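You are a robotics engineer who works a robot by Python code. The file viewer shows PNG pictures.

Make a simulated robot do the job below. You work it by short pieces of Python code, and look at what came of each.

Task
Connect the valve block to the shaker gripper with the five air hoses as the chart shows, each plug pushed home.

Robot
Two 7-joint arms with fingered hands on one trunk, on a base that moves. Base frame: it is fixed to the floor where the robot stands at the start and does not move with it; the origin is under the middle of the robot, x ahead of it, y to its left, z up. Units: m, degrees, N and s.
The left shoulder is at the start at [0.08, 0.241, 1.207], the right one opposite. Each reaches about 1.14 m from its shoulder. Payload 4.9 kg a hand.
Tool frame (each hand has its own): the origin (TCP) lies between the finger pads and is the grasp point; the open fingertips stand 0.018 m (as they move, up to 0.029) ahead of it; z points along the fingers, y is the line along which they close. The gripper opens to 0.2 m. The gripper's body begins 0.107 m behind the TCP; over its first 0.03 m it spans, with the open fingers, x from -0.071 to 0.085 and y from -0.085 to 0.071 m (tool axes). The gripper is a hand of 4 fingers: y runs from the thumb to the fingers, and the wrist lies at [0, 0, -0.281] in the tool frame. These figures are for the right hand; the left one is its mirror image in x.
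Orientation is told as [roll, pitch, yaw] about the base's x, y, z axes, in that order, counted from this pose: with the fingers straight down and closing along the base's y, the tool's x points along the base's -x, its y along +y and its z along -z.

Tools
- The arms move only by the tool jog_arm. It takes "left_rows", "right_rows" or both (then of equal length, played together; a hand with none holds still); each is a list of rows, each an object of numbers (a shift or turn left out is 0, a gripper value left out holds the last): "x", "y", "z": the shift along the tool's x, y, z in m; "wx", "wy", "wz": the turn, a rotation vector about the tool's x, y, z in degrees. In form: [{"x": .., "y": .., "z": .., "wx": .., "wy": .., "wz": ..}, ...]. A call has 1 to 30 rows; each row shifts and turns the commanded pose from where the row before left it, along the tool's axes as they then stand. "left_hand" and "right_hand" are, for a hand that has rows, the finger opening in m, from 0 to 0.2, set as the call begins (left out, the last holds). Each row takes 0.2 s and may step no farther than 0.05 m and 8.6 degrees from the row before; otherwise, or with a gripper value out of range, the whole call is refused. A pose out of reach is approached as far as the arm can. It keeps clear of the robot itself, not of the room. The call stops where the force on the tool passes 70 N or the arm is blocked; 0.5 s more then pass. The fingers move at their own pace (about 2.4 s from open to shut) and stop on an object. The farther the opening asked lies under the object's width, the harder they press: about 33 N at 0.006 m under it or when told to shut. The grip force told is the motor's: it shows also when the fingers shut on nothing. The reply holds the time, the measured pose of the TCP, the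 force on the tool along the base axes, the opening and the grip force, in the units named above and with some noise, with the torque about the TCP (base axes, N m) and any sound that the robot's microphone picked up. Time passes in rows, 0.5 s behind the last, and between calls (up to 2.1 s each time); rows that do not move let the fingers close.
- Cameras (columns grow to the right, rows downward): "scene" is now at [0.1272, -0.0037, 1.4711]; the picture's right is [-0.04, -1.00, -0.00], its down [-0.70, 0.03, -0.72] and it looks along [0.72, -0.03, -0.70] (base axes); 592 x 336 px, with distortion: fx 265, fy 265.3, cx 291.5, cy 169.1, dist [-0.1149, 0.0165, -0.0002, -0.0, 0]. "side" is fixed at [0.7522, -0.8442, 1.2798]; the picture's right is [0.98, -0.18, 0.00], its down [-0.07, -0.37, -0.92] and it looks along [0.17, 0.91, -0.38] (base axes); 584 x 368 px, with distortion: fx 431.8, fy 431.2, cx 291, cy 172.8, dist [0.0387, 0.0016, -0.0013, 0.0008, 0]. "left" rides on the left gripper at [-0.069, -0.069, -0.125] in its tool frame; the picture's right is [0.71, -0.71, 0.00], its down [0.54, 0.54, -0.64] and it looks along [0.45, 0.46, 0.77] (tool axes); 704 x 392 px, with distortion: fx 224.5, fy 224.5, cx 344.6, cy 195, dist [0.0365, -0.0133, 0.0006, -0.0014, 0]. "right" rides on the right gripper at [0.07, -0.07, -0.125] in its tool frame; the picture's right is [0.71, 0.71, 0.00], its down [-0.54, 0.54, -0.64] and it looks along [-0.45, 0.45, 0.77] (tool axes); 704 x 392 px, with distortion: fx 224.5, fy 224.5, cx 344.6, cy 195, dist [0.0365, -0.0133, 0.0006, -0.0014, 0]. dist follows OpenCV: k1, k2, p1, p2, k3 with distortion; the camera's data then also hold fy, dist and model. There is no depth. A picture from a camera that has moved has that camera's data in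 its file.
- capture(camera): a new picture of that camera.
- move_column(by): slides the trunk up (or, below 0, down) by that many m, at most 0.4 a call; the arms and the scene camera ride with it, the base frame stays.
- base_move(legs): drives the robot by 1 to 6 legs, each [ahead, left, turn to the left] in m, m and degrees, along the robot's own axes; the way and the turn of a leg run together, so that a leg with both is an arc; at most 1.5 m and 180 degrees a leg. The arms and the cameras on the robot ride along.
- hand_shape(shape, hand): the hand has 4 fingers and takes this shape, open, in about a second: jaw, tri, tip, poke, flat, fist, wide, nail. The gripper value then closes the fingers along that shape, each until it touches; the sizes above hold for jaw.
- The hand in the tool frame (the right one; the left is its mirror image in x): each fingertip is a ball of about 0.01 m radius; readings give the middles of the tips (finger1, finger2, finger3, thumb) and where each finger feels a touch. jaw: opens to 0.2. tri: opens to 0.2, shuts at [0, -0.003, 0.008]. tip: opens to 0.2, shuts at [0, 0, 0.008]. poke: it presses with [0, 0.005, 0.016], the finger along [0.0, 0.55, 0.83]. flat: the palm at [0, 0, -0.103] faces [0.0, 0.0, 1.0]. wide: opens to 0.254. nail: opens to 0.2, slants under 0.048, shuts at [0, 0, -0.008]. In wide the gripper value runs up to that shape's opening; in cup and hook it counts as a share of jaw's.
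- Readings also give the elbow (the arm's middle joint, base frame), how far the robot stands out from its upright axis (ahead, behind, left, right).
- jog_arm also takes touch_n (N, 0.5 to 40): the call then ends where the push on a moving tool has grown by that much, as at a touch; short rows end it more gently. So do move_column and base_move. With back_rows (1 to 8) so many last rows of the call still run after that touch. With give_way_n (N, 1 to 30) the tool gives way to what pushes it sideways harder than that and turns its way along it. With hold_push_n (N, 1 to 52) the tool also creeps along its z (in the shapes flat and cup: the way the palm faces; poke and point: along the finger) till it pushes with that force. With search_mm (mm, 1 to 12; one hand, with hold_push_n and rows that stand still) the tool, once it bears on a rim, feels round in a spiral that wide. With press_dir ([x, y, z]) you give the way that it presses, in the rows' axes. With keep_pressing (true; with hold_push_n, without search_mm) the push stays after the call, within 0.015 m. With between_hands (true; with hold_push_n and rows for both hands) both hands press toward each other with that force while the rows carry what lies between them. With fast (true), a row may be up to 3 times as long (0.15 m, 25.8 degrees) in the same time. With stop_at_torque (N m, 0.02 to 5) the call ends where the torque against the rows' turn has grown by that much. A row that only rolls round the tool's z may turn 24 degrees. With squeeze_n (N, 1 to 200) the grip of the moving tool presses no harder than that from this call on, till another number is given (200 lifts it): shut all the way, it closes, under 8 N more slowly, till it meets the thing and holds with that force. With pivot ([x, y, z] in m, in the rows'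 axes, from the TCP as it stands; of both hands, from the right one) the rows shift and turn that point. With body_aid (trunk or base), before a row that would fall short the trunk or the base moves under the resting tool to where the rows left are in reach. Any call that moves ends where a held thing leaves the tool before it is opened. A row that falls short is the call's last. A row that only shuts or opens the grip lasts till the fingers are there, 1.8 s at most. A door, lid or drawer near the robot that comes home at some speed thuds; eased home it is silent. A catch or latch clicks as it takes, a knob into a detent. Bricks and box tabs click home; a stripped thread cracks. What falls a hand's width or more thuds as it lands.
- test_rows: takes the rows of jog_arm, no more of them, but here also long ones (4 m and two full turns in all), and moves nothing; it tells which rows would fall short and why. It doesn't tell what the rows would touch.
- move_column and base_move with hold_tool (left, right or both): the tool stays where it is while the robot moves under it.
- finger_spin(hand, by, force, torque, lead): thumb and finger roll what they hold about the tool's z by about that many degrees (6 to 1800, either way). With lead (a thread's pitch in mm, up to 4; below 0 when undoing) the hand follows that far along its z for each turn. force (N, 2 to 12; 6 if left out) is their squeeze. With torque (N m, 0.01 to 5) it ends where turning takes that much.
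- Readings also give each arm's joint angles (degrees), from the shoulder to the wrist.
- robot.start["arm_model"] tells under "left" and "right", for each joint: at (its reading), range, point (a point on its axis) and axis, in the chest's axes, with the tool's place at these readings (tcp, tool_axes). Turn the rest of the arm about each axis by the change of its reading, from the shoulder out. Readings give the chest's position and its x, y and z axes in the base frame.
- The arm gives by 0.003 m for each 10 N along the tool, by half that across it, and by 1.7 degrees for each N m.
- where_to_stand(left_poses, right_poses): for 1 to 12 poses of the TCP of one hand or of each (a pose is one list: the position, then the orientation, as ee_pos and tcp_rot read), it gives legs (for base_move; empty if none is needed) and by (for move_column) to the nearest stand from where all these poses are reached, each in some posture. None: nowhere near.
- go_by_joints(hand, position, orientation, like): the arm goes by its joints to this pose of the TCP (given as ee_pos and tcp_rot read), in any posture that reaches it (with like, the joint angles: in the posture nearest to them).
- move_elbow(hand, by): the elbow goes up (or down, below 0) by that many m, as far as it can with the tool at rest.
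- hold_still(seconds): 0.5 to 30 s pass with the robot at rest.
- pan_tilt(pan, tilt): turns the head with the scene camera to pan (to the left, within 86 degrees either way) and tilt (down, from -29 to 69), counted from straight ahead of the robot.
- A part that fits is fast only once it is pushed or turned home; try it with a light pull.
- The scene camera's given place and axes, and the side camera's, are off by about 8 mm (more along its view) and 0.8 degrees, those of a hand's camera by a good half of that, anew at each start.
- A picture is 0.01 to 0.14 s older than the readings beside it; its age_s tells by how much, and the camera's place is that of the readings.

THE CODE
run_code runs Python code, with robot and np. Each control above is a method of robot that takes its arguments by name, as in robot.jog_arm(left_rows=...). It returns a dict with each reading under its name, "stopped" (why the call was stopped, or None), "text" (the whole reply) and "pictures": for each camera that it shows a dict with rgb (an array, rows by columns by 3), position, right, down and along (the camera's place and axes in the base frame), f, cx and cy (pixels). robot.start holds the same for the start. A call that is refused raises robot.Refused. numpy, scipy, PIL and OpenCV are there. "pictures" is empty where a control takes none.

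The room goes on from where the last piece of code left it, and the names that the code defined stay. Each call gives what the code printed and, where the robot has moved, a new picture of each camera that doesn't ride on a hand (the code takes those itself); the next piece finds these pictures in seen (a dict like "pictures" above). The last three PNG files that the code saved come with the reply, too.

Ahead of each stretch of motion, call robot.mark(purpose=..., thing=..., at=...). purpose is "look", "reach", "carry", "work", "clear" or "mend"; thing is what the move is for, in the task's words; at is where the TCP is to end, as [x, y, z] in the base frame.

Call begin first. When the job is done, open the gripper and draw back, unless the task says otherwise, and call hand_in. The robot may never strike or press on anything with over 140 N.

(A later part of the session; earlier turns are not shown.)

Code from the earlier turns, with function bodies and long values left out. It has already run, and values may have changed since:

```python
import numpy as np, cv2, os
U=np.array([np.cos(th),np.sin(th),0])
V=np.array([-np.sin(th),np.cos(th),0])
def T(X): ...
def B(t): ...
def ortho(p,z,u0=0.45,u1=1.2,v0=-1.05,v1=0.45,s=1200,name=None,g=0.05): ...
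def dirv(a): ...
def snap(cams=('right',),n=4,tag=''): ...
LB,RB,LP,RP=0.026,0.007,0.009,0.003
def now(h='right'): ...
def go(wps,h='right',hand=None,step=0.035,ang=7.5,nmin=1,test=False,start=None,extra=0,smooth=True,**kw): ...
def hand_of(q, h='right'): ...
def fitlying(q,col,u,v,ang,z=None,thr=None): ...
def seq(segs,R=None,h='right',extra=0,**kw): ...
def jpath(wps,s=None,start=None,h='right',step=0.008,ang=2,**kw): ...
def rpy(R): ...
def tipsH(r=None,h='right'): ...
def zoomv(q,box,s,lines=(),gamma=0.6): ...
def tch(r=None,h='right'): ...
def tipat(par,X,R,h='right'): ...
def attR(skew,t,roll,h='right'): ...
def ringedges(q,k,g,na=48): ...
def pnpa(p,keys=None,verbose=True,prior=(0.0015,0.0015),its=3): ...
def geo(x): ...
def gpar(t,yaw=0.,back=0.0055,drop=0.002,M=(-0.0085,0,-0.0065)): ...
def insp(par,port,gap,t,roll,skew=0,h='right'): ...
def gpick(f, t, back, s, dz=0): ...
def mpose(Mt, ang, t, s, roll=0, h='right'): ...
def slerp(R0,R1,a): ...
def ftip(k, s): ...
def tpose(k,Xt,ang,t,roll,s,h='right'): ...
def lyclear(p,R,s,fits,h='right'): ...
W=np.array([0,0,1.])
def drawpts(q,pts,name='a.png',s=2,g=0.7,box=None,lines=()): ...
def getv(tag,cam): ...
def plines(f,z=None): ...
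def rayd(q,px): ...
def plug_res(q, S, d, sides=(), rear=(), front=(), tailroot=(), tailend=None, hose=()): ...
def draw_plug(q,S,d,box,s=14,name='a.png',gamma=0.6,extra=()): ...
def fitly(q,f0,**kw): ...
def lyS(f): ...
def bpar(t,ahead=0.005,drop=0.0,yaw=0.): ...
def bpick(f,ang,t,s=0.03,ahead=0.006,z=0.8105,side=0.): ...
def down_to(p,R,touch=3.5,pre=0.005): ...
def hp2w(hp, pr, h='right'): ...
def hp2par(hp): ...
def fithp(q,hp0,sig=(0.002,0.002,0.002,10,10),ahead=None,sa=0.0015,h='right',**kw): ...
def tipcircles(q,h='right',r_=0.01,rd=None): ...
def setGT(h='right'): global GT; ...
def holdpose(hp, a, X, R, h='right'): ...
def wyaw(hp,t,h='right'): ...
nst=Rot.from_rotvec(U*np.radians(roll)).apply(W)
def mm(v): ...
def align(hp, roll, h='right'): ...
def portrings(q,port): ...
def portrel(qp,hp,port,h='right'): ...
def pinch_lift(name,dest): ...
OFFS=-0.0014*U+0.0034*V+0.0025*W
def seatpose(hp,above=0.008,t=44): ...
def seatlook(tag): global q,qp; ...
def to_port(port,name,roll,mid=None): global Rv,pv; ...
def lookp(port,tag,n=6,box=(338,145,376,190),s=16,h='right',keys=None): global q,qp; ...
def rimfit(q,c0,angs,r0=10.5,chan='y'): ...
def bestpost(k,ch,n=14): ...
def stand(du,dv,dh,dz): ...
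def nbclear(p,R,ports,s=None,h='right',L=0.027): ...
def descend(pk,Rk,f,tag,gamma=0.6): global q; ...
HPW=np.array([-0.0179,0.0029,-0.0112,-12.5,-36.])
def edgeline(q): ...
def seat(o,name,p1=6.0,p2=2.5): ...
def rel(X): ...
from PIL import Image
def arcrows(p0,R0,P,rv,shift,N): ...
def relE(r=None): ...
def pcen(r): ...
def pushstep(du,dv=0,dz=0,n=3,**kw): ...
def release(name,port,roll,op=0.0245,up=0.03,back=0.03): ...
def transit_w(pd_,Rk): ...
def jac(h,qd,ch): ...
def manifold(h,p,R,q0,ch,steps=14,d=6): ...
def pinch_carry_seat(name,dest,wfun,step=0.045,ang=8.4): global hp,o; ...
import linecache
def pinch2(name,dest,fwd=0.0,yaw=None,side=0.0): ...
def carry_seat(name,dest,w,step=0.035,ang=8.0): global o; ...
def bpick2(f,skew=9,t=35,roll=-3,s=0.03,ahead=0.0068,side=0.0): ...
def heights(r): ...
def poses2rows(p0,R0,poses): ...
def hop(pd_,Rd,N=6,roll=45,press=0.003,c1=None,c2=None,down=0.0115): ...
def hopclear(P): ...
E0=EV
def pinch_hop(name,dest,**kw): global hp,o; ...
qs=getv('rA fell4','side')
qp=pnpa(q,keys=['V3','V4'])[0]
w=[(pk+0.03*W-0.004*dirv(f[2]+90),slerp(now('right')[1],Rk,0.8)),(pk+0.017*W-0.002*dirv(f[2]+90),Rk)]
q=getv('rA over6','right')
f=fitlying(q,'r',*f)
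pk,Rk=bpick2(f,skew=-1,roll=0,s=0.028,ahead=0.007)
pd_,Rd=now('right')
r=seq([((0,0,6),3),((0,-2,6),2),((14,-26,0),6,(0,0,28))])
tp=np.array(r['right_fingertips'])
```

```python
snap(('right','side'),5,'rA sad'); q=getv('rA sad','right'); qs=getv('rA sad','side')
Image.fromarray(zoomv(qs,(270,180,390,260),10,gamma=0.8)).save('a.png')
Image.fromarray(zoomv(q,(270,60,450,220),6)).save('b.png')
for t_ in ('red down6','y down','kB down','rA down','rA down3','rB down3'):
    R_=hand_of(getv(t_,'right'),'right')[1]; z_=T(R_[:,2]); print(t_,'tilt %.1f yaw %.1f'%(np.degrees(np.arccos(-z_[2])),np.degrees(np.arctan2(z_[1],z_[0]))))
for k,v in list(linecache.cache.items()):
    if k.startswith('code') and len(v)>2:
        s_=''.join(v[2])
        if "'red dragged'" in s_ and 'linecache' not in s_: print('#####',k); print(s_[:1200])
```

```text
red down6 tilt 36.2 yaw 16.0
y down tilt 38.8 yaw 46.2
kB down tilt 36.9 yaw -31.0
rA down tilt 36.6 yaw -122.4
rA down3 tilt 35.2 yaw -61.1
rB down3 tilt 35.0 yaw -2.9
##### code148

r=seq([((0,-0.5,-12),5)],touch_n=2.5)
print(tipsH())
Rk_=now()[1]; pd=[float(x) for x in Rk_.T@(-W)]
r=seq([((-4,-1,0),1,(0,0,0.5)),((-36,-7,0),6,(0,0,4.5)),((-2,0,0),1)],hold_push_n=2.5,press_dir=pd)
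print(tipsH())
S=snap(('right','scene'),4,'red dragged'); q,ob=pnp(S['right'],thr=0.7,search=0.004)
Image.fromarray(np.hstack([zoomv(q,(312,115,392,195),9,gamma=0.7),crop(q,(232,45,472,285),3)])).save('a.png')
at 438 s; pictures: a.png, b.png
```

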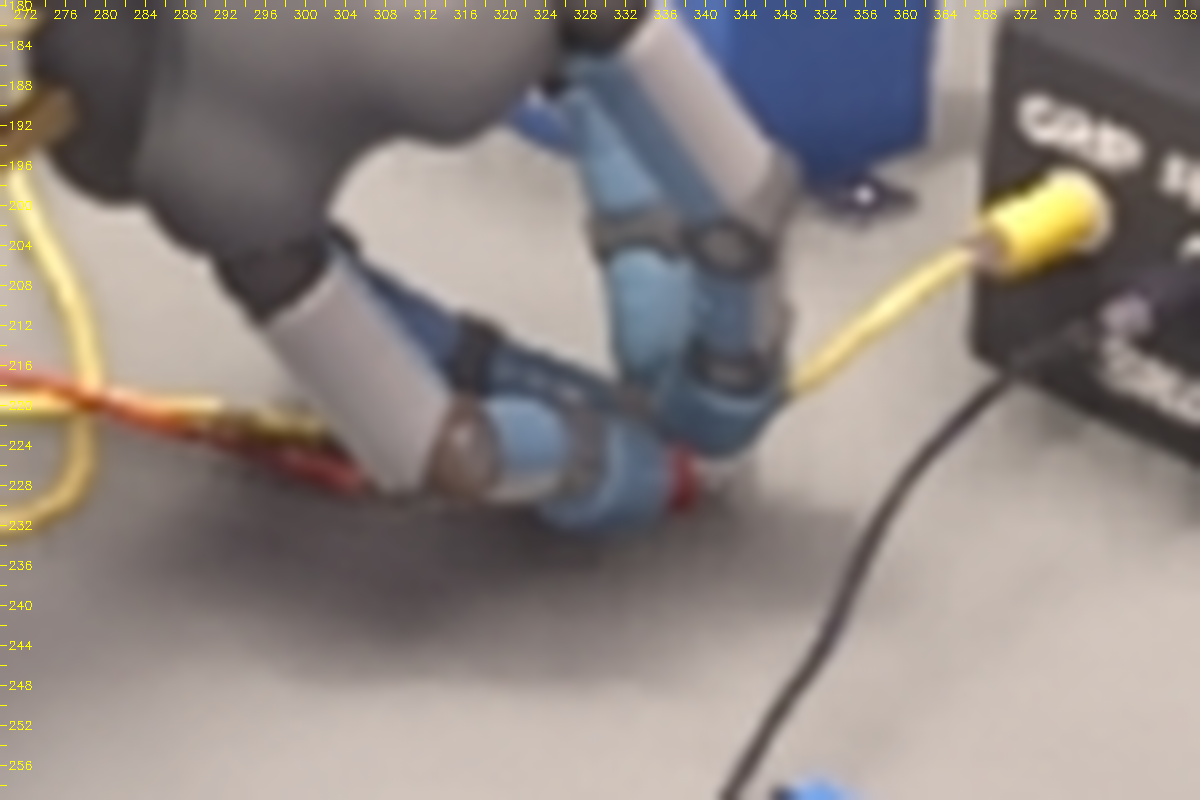

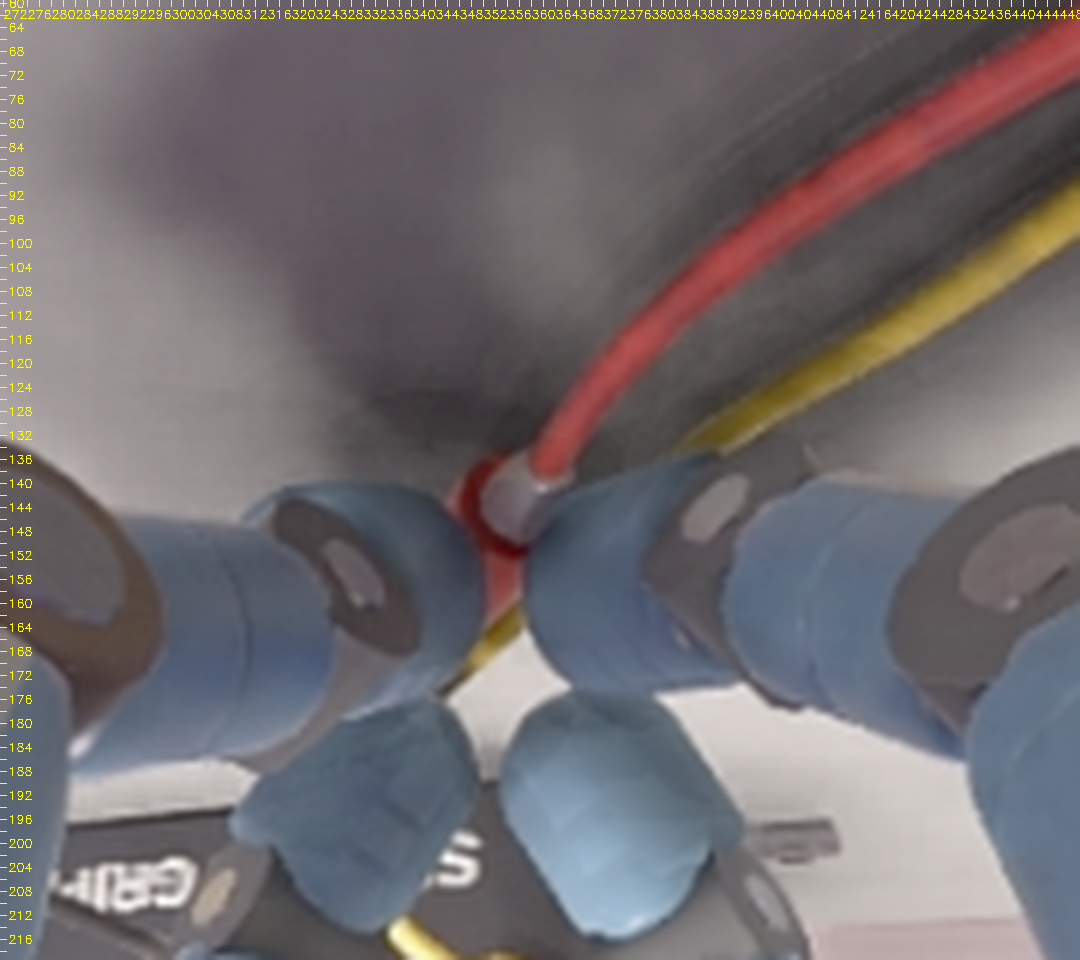

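```python
p1,R1=now('right')
robot.mark(purpose='mend',thing='red hose plug, slid clear of the yellow hose',at=(p1-0.035*U-0.016*V).tolist())
r=seq([((-4,-3,0),1),((-29,-12,0),5),((-2,-1,0),1)],hold_push_n=2.5,press_dir=(R1.T@(-W)).tolist())
print(np.round(tipsH(),1).tolist(),tch())
snap(('right',),3,'rA sad2'); q=getv('rA sad2','right')
Image.fromarray(zoomv(q,(270,60,450,220),6)).save('b.png')
```

```text
t 439.9 T [ 0.8176 -0.5318  0.829 ] [26.3, -24.2, -43.9] F [ 1.1 -0.3  2.4] M [ 0.02 -0.03 -0.02] open 0.0153 grip 0.6 stop None heard None
   touch [[15.1, -4.1, 11.4], None, None, [6.0, -11.9, 12.6]] tips [[16.3, 3.4, 7.2], [-0.2, 16.4, 6.0], [-16.4, 0.2, 7.6], [0.0, -16.3, 8.0]]
[[-9.1, 13.9, -7.2], [11.7, 11.5, -6.0], [11.7, -11.5, -7.6], [-11.5, -11.5, -8.0]] [[-13.6, 7.8, -11.4], None, None, [-12.7, -4.2, -12.6]]
at 440 s; pictures: scene, side, b.png
```

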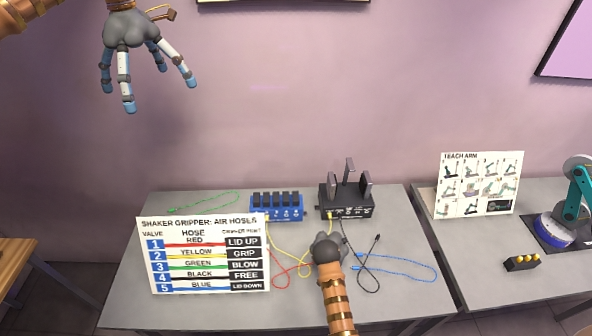

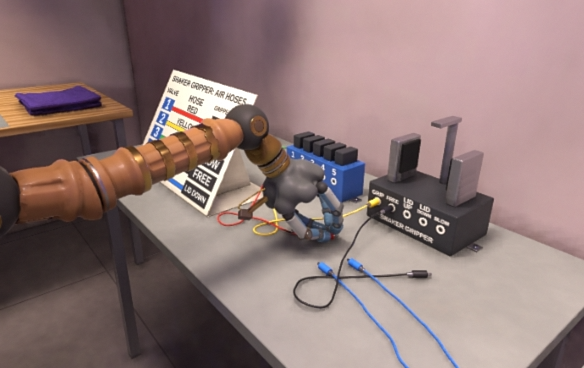

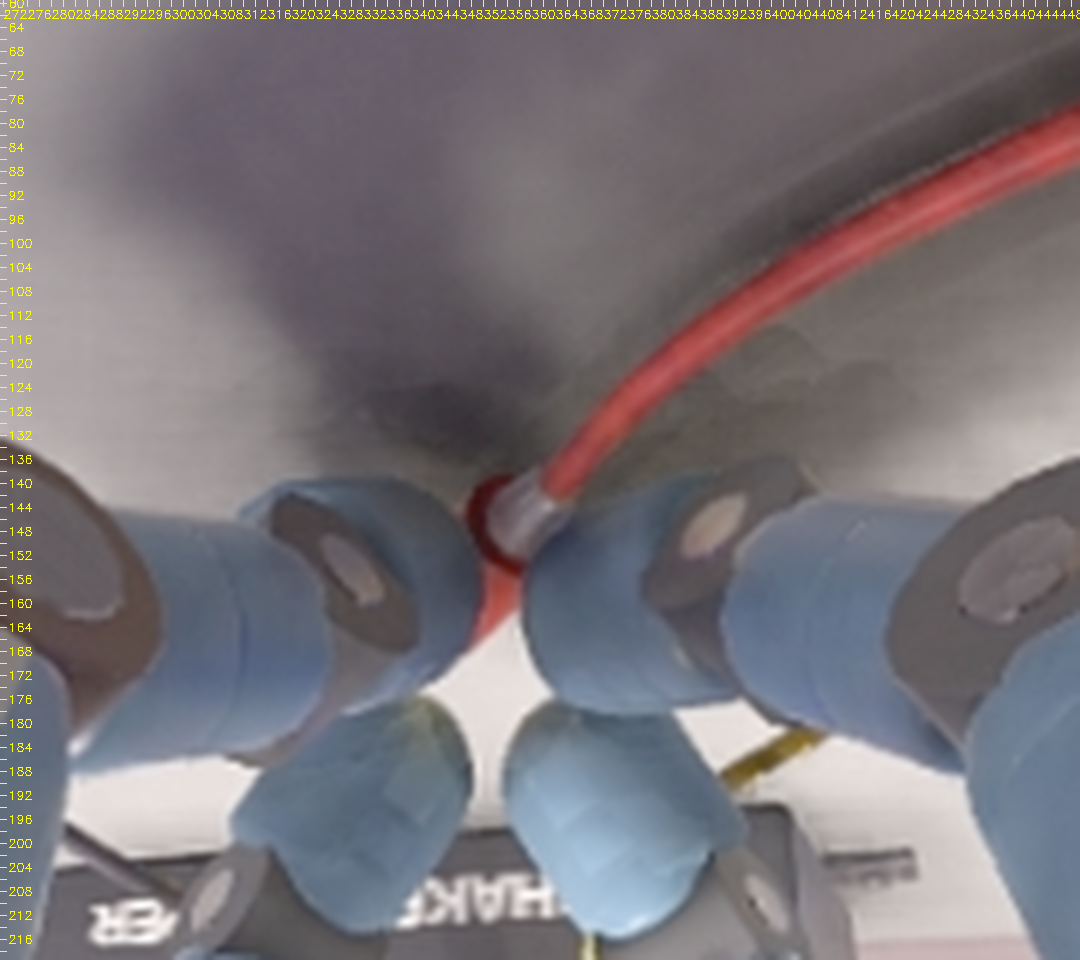

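```python
f=fitly(q,(0.825,-0.537,-45),rear=[(347.8,145),(349.5,141),(353,138.6),(349,150),(352,153),(356,154.3)],sides=[(349.5,166.5),(353,163.5),(356,160.5)],tailend=(362.3,140.5))
pk,Rk=bpick2(f,skew=-3,roll=0,s=0.03,ahead=0.007)
p1,R1=now('right')
robot.mark(purpose='reach',thing='red hose plug',at=pk.tolist())
r=go([(p1+0.009*W,R1),(pk+0.014*W,Rk)],hand=0.03,step=0.008,ang=7)
snap(['right'],3,'rA over7'); q=getv('rA over7','right')
f=fitlying(q,'r',*f); print(f)
draw_plug(q,*lyS(f),(320,100,385,170),s=9,name='b.png')
pk,Rk=bpick2(f,skew=-1,roll=0,s=0.03,ahead=0.007)
descend(pk,Rk,f,'rA down7')
```

```text
fit [  0.818   -0.5337 -43.4694] res [-0.28 -0.16 -0.38 -0.28 -0.7  -0.56 -0.16 -0.6  -1.42  1.33 -0.9 ]
t 441.6 stop None | T [ 0.8179 -0.534   0.8417] rpy [26.3, -23.7, -68.6] F [0.1 0.3 0.5] M [-0.01  0.03  0.  ] open 0.0297 grip 0.2 q [91.0, -18.0, -95.8, 94.5, -45.0, -73.4, 7.4] elb [ 0.29 -0.45  1.07] {"right joints allow a turn about the tool's z of": [190.0, -180.0]}
 settled [ 0.8173 -0.533   0.842 ] err [ 0.7 -0.3  1.2] [ 0.12 -0.01  0.17]
(np.float64(0.8212301391413508), np.float64(-0.5369128240036604), np.float64(-57.65472064577973))
t 443.1 stop None | T [ 0.8205 -0.535   0.8336] rpy [26.4, -23.9, -81.0] F [-0.5  0.6 -0.1] M [-0.01 -0.02 -0.02] open 0.0297 grip 0.0 q [99.4, -25.1, -98.3, 88.0, -55.0, -73.3, 17.1] elb [ 0.32 -0.41  1.09] {"right joints allow a turn about the tool's z of": [170.0, -190.0]}
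 settled [ 0.8187 -0.5357  0.8326] err [-1.5 -0.2 -1.7] [ 0.04 -0.19  0.05]
t 444.8 T [ 0.8223 -0.5344  0.8285] [26.4, -23.9, -80.9] F [ 0.3 -0.4  1.8] M [-0.03  0.01  0.01] open 0.0306 grip 0.0 stop stopped in row 6 (right hand): the force on the tool changed by as much as was asked; the commanded pose now lies on the row's line, as far along as the tool got heard None
   touch [None, None, None, [6.0, -24.9, 19.5]] tips [[24.9, -0.3, 8.2], [0.0, 24.5, 7.5], [-25.0, 0.3, 8.3], [0.2, -24.6, 8.6]]
[[-17.8, 17.4, -8.2], [17.3, 17.3, -7.5], [17.9, -17.5, -8.3], [-17.5, -17.3, -8.6]] [None, None, None, [-21.8, -13.4, -19.5]]
at 445 s; pictures: scene, side, b.png, a.png
```

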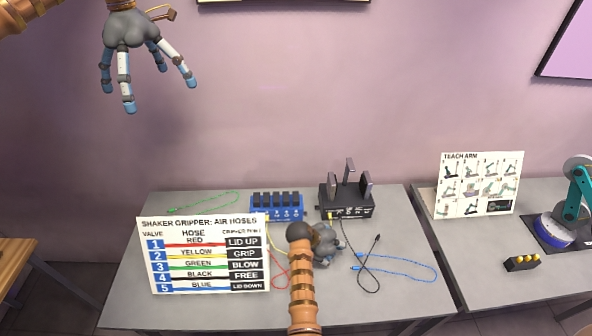

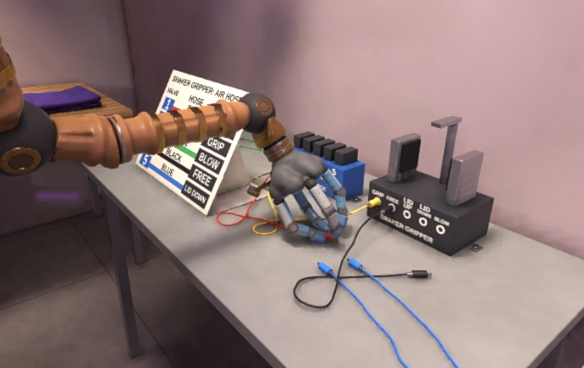

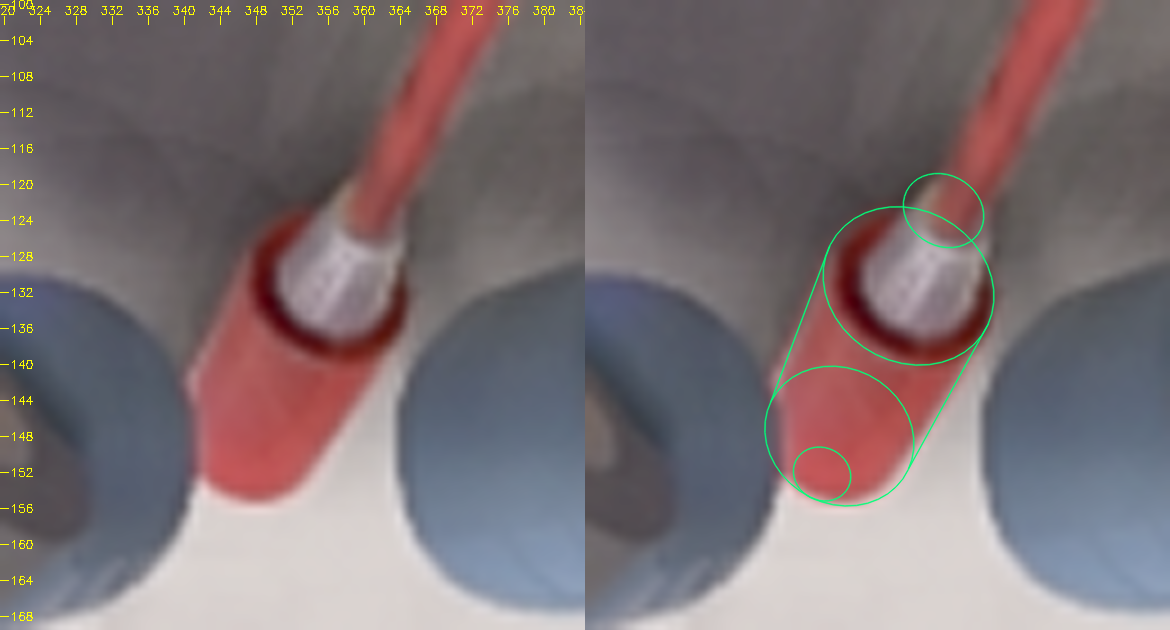

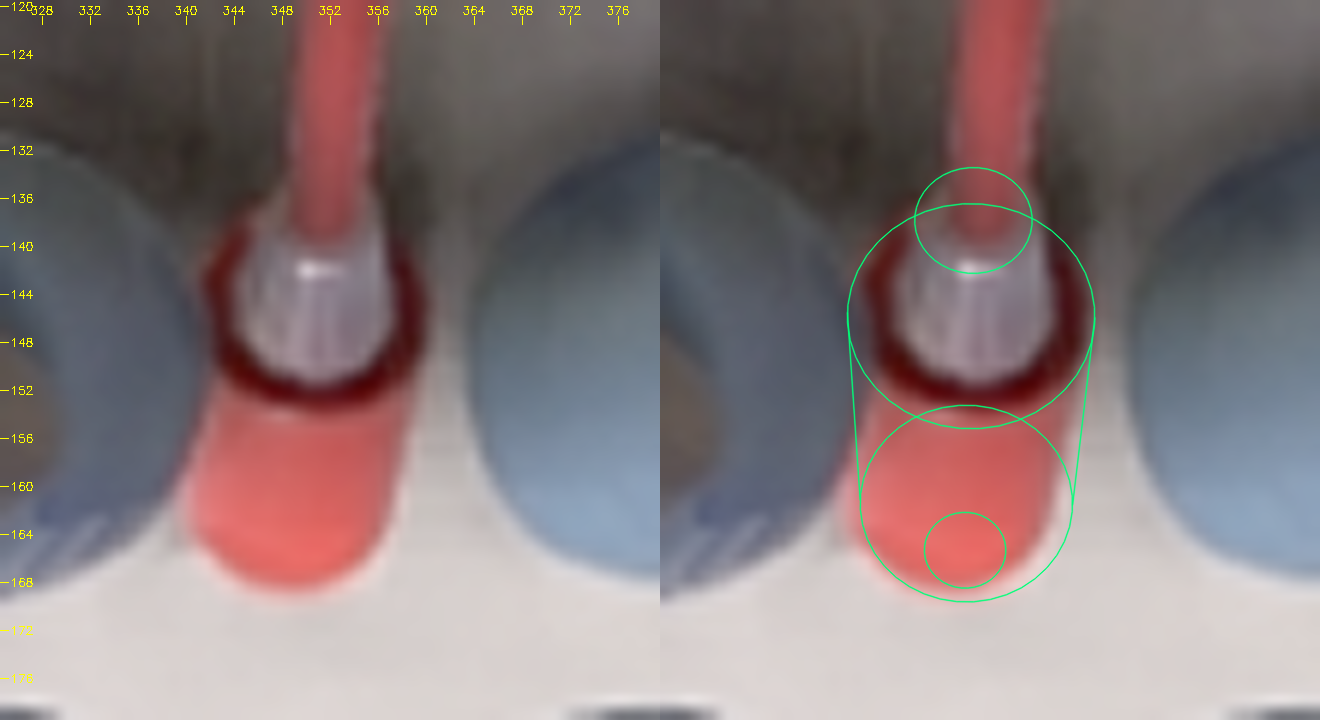

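```python
def pairinfo(r):
    tp=np.array(r['right_fingertips']); print(np.round(tipsH(),1).tolist(),tch(),'pair %.1f'%(1000*np.linalg.norm(tp[0]-tp[3])))
pd_,Rd=now('right')
r=seq([((0,0,-6),1),((0,0,-4.5),1)],right_hand=0.016,squeeze_n=16,extra=4); pairinfo(r)
snap(['right'],1,'rA p10')
robot.mark(purpose='carry',thing='red hose plug to the LID UP port',at=(pd_+0.008*W).tolist())
r=seq([((0,0,6),3),((0,0,8),2)]); pairinfo(r)
snap(['right'],2,'rA l10')
if r['right_gripper_force']>4 and not r['stopped']:
    r=seq([((0,0.5,0.5),1,(0,0,2.5)),((0,6,2),7,(0,0,35)),((0,0.5,0),1,(0,0,2.5))]); pairinfo(r)
snap(['right'],2,'rA t10')
Image.fromarray(np.hstack([zoomv(getv(t_,'right'),(332,130,380,184),11) for t_ in ('rA p10','rA l10','rA t10')])).save('a.png')
```

```text
t 446.6 T [ 0.8218 -0.5344  0.8221] [26.4, -24.0, -80.9] F [-2.3  0.9 10.2] M [0.05 0.05 0.  ] open 0.0186 grip 8.6 stop None heard None
   touch [[13.7, 1.2, 6.9], None, None, [5.2, -10.7, 11.0]] tips [[16.6, 7.7, 6.2], [-0.8, 11.3, 3.9], [-12.0, 0.1, 4.7], [0.3, -13.1, 4.6]]
[[-6.3, 17.2, -6.2], [8.6, 7.4, -3.9], [8.6, -8.4, -4.7], [-9.5, -9.1, -4.6]] [[-8.8, 10.5, -6.9], None, None, [-11.2, -3.9, -11.0]] pair 26.5
t 448.1 T [ 0.8232 -0.535   0.833 ] [26.4, -24.0, -80.9] F [-0.2 -0.1  0. ] M [-0.05 -0.04  0.02] open 0.0171 grip 4.4 stop None heard None
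   touch [[13.9, -4.1, 9.2], None, None, [6.0, -12.3, 9.9]] tips [[16.8, 4.6, 7.4], [0.0, 11.5, 4.8], [-13.3, -1.1, 5.2], [0.0, -17.4, 8.2]]
[[-8.6, 15.1, -7.4], [8.1, 8.1, -4.8], [8.6, -10.2, -5.2], [-12.3, -12.3, -8.2]] [[-12.7, 6.9, -9.2], None, None, [-12.9, -4.5, -9.9]] pair 27.7
t 449.9 T [ 0.8235 -0.5312  0.8324] [26.3, -24.5, -59.4] F [ 0.2  0.9 -0.8] M [ 0.01 -0.04 -0.01] open 0.0157 grip 0.0 stop stopped in row 7 (right hand): the held thing left the tool; the commanded pose is now the measured one heard None
   touch [] tips [[17.8, 0.6, 7.4], [-0.8, 18.2, 7.7], [-16.9, 0.0, 8.3], [-0.2, -17.9, 8.8]]
[[-12.2, 13.0, -7.4], [13.4, 12.3, -7.7], [12.0, -12.0, -8.3], [-12.5, -12.8, -8.8]] [] pair 25.8
at 450 s; pictures: scene, side, a.png
```

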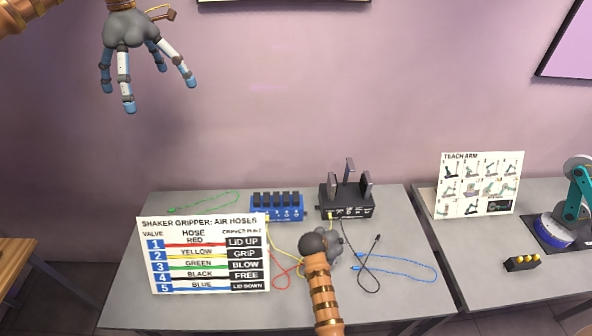

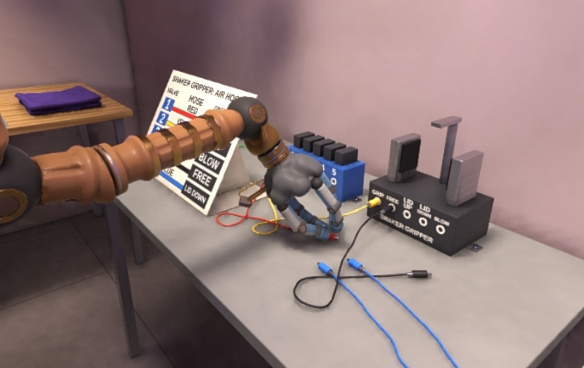

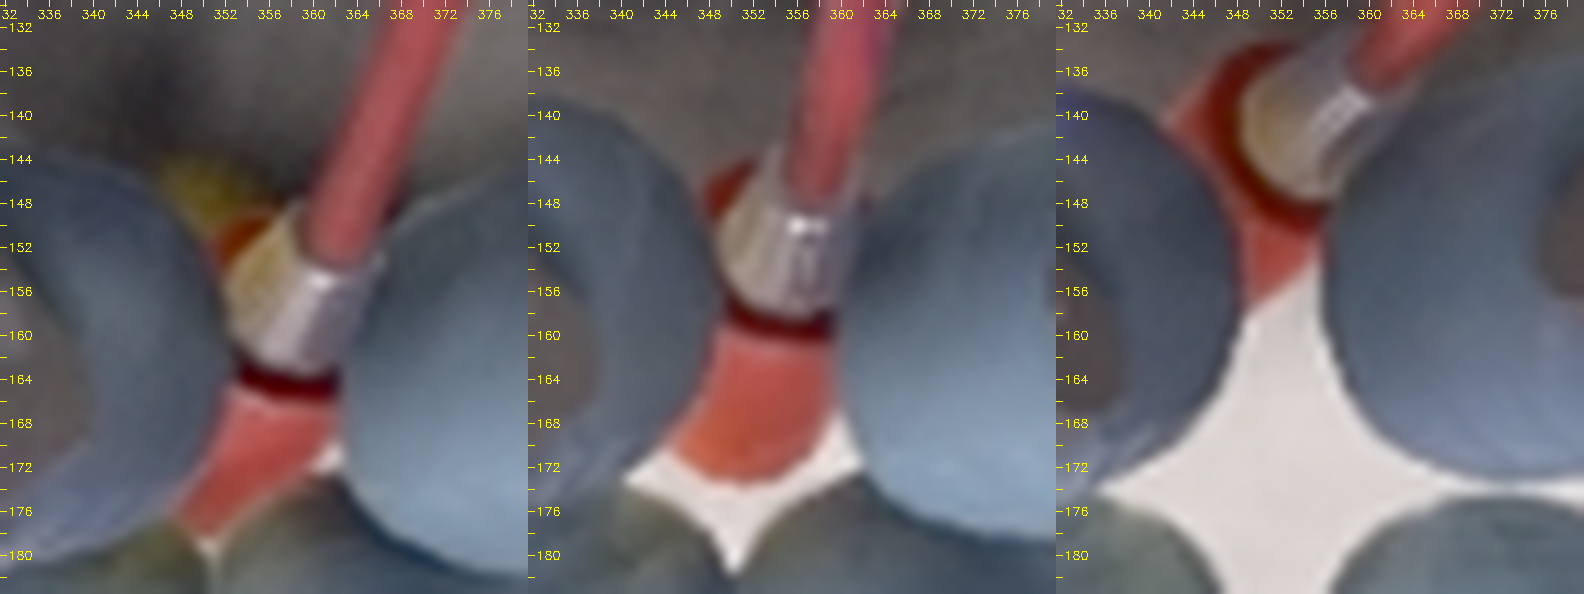

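```python
q=getv('rA t10','right')
f=fitly(q,(0.822,-0.536,-56),rear=[(345.8,141),(347,136.5),(350.5,133.5),(348,146.5),(352,150),(355.5,150.5)],sides=[(342,139.5),(345.5,136.3),(349.7,157.5),(354,154)])
pk,Rk=bpick2(f,skew=0,roll=0,s=0.03,ahead=0.0165)
p1,R1=now('right')
robot.mark(purpose='mend',thing='red hose plug, new grip at its middle',at=pk.tolist())
r=go([(p1+0.007*W,R1),(pk+0.013*W,Rk)],hand=0.03,step=0.008,ang=7)
snap(['right'],3,'rA over8'); q=getv('rA over8','right')
f=fitlying(q,'r',*f); print(f)
pk,Rk=bpick2(f,skew=0,roll=0,s=0.03,ahead=0.0165,side=-0.0008)
descend(pk,Rk,f,'rA down8')
snap(['side'],6,'rA down8'); Image.fromarray(zoomv(getv('rA down8','side'),(295,205,365,255),16,gamma=0.8)).save('b.png')
```

```text
fit [  0.8223  -0.5372 -66.4953] res [-0.08 -0.02 -0.02 -0.38  0.19 -0.43 -0.34  0.21  0.06 -0.61]
t 451.8 stop None | T [ 0.8271 -0.5455  0.8392] rpy [26.3, -23.8, -89.2] F [ 0.5 -0.1  0.3] M [-0.01 -0.02 -0.05] open 0.0292 grip 0.1 q [105.0, -30.0, -98.8, 84.9, -61.2, -74.2, 21.9] elb [ 0.34 -0.39  1.11] {"right joints allow a turn about the tool's z of": [150.0, -190.0]}
 settled [ 0.8255 -0.5458  0.8402] err [ 0.1 -1.5  0.4] [ 0.12 -0.06 -0.36]
(np.float64(0.8242726061529521), np.float64(-0.5395875528747518), np.float64(-63.4254797224012))
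t 452.6 stop None | T [ 0.8267 -0.5446  0.8342] rpy [26.3, -24.0, -85.8] F [-0.4 -0.6 -1. ] M [ 0.    0.   -0.02] open 0.0292 grip 0.0 q [103.8, -28.6, -98.4, 85.4, -59.3, -72.9, 19.3] elb [ 0.34 -0.39  1.1 ] {"right joints allow a turn about the tool's z of": [160.0, -190.0]}
 settled [ 0.8258 -0.5454  0.8344] err [-1.3  1.5  0.2] [-0.02  0.01  0.01]
t 454.2 T [ 0.8282 -0.5474  0.8287] [26.1, -24.0, -85.7] F [ 0.8 -0.3  0.7] M [-0.   -0.01  0.02] open 0.0306 grip 0.0 stop stopped in row 5 (right hand): the force on the tool changed by as much as was asked; the commanded pose now lies on the row's line, as far along as the tool got heard None
   touch [None, None, None, [6.5, -24.0, 19.3]] tips [[24.3, 0.4, 7.7], [0.1, 24.7, 8.2], [-24.9, 0.0, 8.2], [-0.2, -24.3, 7.9]]
[[-16.9, 17.5, -7.7], [17.4, 17.5, -8.2], [17.6, -17.6, -8.2], [-17.0, -17.3, -7.9]] [None, None, None, [-21.6, -12.4, -19.3]]
at 454 s; pictures: scene, side, a.png, b.png
```

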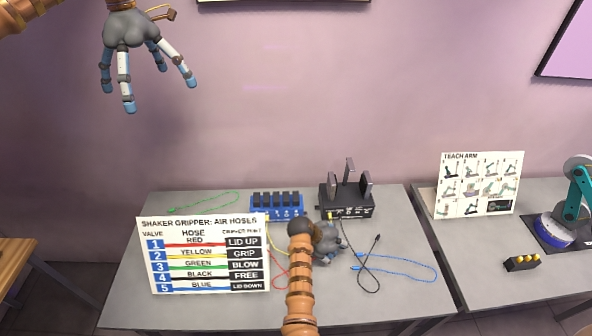

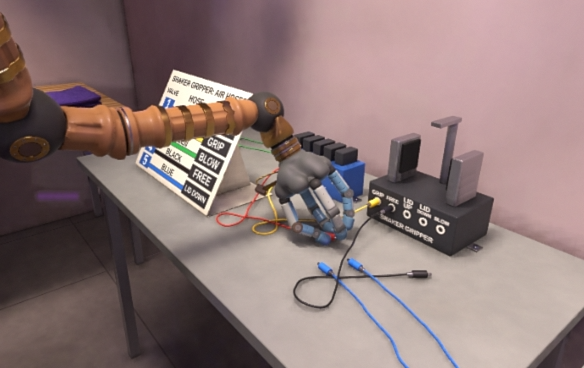

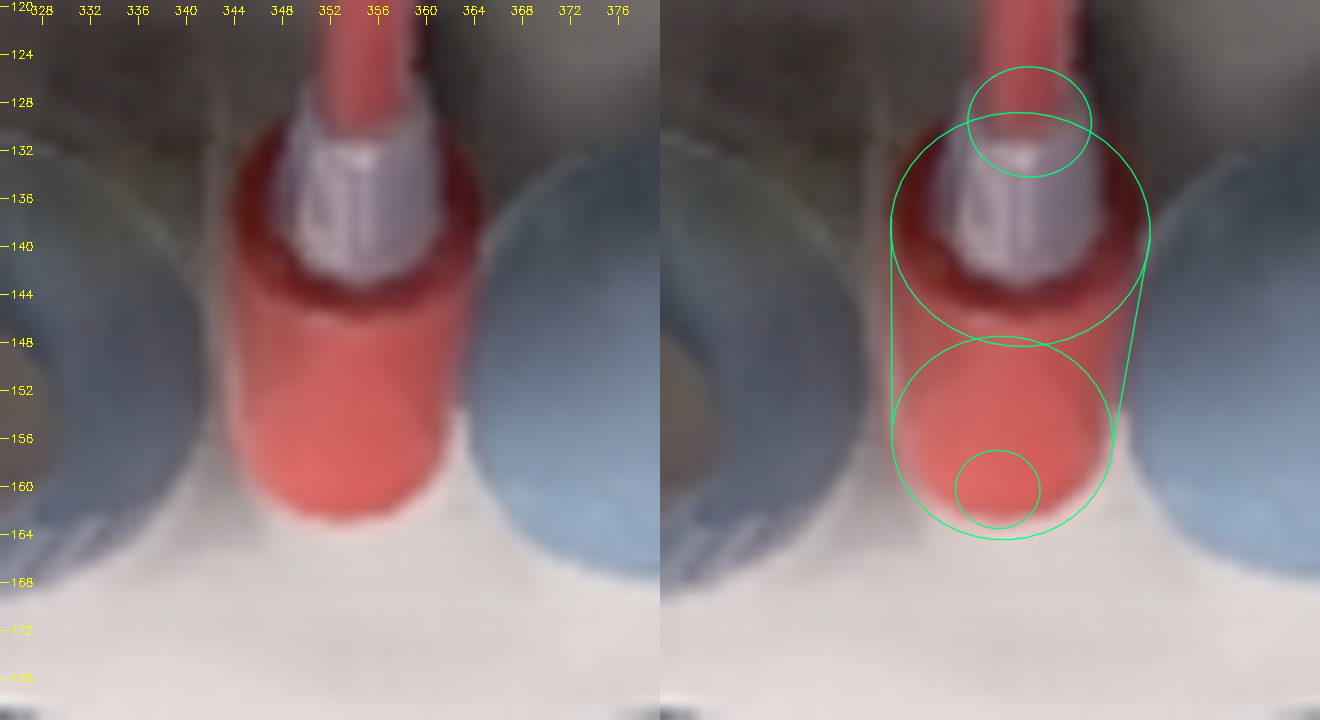

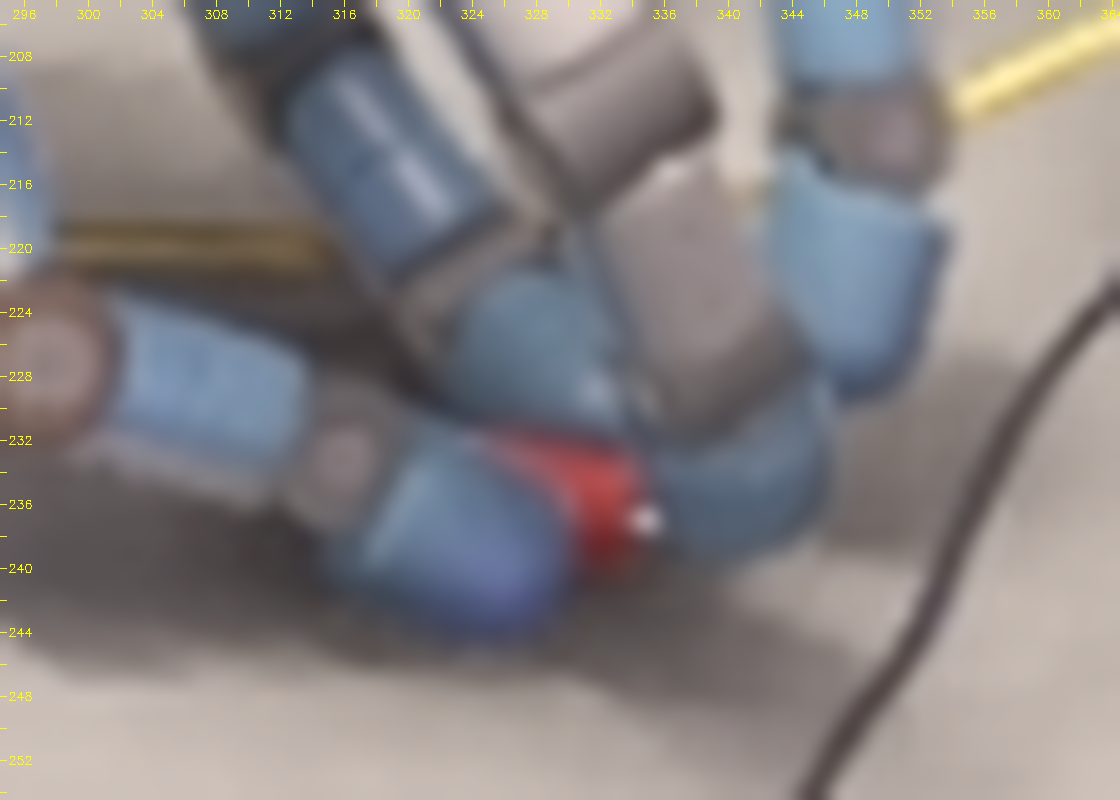

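```python
pd_,Rd=now('right')
r=seq([((0,0,-6),1),((0,0,-4.5),1)],right_hand=0.012,squeeze_n=16,extra=4); pairinfo(r)
snap(['right'],1,'rA p11')
robot.mark(purpose='carry',thing='red hose plug to the LID UP port',at=(pd_+0.008*W).tolist())
r=seq([((0,0,6),3),((0,0,8),2)]); pairinfo(r)
snap(['right'],2,'rA l11')
if r['right_gripper_force']>4 and not r['stopped']:
    r=seq([((0,0.5,0.5),1,(0,0,2.5)),((0,8,2),7,(0,0,35)),((0,0.5,0),1,(0,0,2.5))]); pairinfo(r)
snap(['right'],2,'rA t11')
Image.fromarray(np.hstack([zoomv(getv(t_,'right'),(332,125,380,184),11) for t_ in ('rA p11','rA l11','rA t11')])).save('a.png')
```

```text
t 455.8 T [ 0.8284 -0.5458  0.8216] [26.2, -23.9, -85.6] F [-2.8  0.1 10. ] M [ 0.05  0.04 -0.02] open 0.0213 grip 6.1 stop None heard None
   touch [[14.2, 0.8, 7.0], None, None, [4.4, -11.4, 10.4]] tips [[18.9, 5.3, 7.0], [1.2, 11.7, 4.0], [-9.9, 0.0, 3.5], [0.0, -14.2, 4.7]]
[[-9.6, 17.1, -7.0], [7.4, 9.1, -4.0], [7.0, -7.0, -3.5], [-10.0, -10.0, -4.7]] [[-9.5, 10.6, -7.0], None, None, [-11.2, -4.9, -10.4]] pair 27.3
t 457.2 T [ 0.8299 -0.5468  0.8315] [26.2, -24.0, -85.8] F [ 0.1  0.3 -0.1] M [-0.03  0.01  0.01] open 0.0172 grip 6.8 stop None heard None
   touch [[11.9, 0.7, 7.6], None, None, [3.9, -10.9, 9.1]] tips [[15.5, 5.3, 6.2], [0.7, 11.3, 3.3], [-9.3, -2.3, 4.7], [0.2, -15.4, 7.0]]
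[[-7.2, 14.7, -6.2], [7.5, 8.5, -3.3], [4.9, -8.2, -4.7], [-11.0, -10.7, -7.0]] [[-7.9, 8.9, -7.6], None, None, [-10.5, -4.9, -9.1]] pair 25.8
t 460.1 T [ 0.8257 -0.5386  0.8336] [26.6, -24.0, -46.0] F [-0.2  0.2 -0.2] M [-0.04 -0.01 -0.03] open 0.0149 grip 7.1 stop None heard None
   touch [[11.9, 1.1, 7.5], None, None, [4.2, -11.1, 9.1]] tips [[15.5, 5.3, 6.2], [0.7, 11.3, 3.3], [-9.5, -0.8, 5.2], [0.2, -15.4, 7.0]]
[[-7.2, 14.7, -6.2], [7.5, 8.5, -3.3], [6.2, -7.3, -5.2], [-11.0, -10.7, -7.0]] [[-7.6, 9.2, -7.5], None, None, [-10.8, -4.9, -9.1]] pair 25.8
at 460 s; pictures: scene, side, a.png
```

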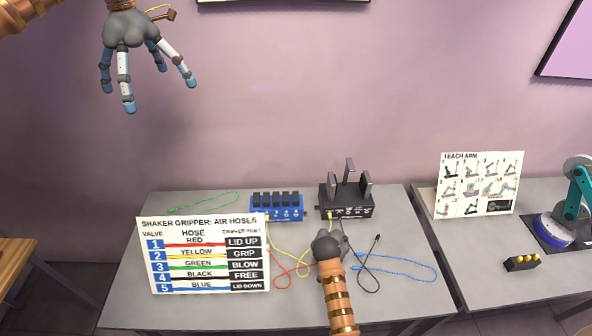

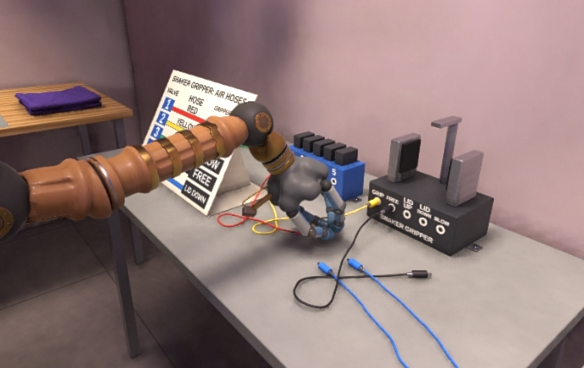

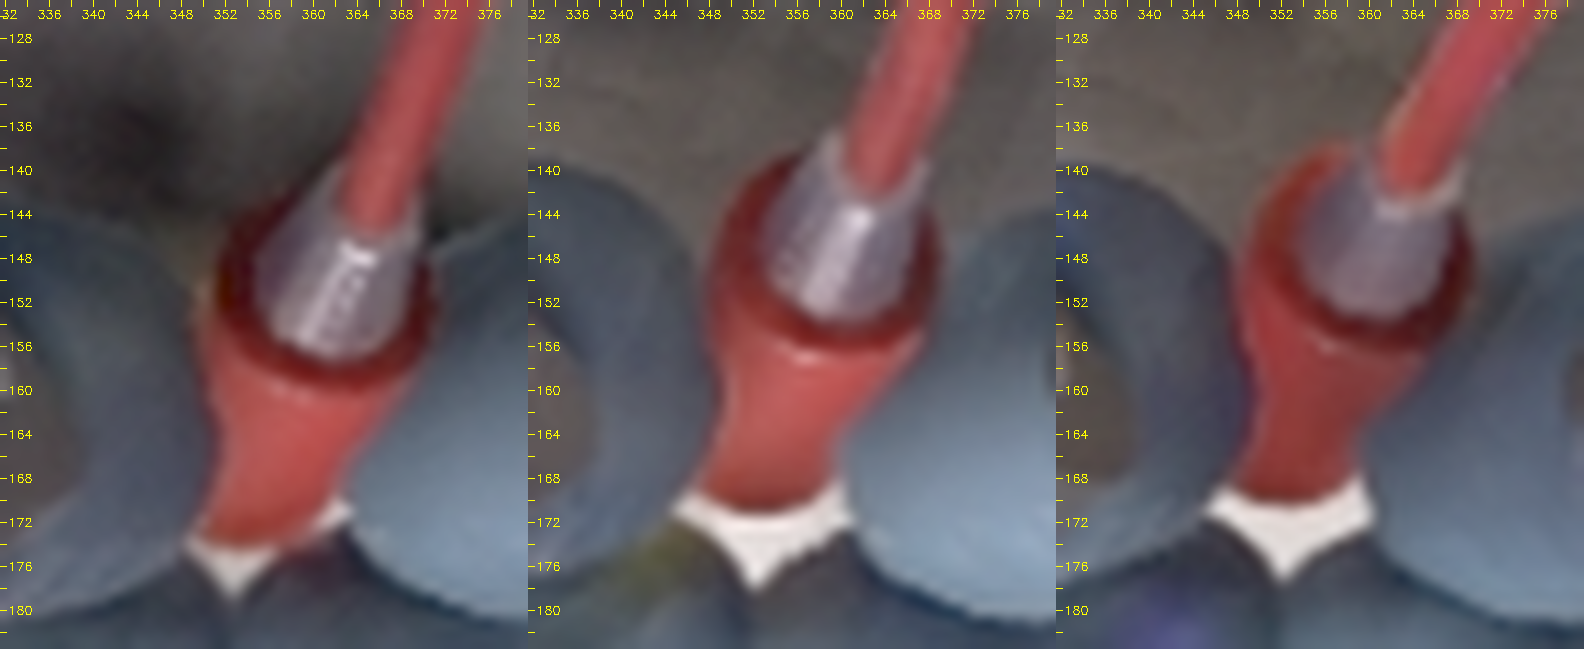

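```python
q=getv('rA t11','right'); setGT()
hp0=HPW.copy(); hp0[:3]+=-0.0105*np.array([np.cos(np.radians(35)),-0.2,-np.sin(np.radians(35))])
hp=fithp(q,hp0,sig=(0.002,0.002,0.002,10,10),rear=[(349.3,146),(351,141),(356,137.6),(353,153.5),(361,156.2),(367,153.6),(369.6,148)],tailroot=[(353.2,147),(356,151.7),(360.5,153.2),(365.5,151),(367.2,147)],front=[(352.5,170.5),(349,169.8),(356,169.8),(358.3,168.3)])
draw_plug(q,*hp2w(hp,hand_of(q,'right')),(330,125,380,181),s=13,name='b.png')
HPM=hp.copy()
def seatpose(hp,above=0.008,t=44,a=0.011,du=0.011):
    R=attR(-wyaw(hp,t)[0],t,45)
    return holdpose(hp,a,E0+du*U+OFFS+(RB+above)*nst,R)
ps,Rs_=seatpose(hp,above=0.007); p1,R1=now('right')
w=[(p1+0.012*U+0.008*V+0.028*W,slerp(R1,Rs_,0.12)),(B([0.895,-0.485,0.905]),slerp(R1,Rs_,0.68)),(ps-0.02*U+0.002*nst,Rs_),(ps,Rs_)]
print(T(ps),jpath(w,None)); go(w,test=True,step=0.022,ang=6)
```

```text
hp [-25.8   4.8  -6.2 -11.8 -34.4] sd [0.9 0.1 1.5 1.  0.7] | pinch ahead of shoulder 14.2, axis below tip line 9.2 | world yaw -33.2 pitch 0.2 rms 0.16
[ 0.9761 -0.4592  0.9129] [(7.6, 'jawL', 'UR0', 1.0), (12.1, 'valve', 'LR2', 1.0), (12.3, 'sol5', 'LL2', 1.0), (19.4, 'table', 'LR2', 0.03), (22.2, 'base', 'UR1', 1.0)]
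12 every row is in reach
right fingertips at the last pose, as now bent (base frame): [[1.068, 0.075, 0.914], [1.083, 0.069, 0.919], [1.09, 0.061, 0.907], [1.078, 0.061, 0.894]]
at 460 s; pictures: scene, side, b.png
```

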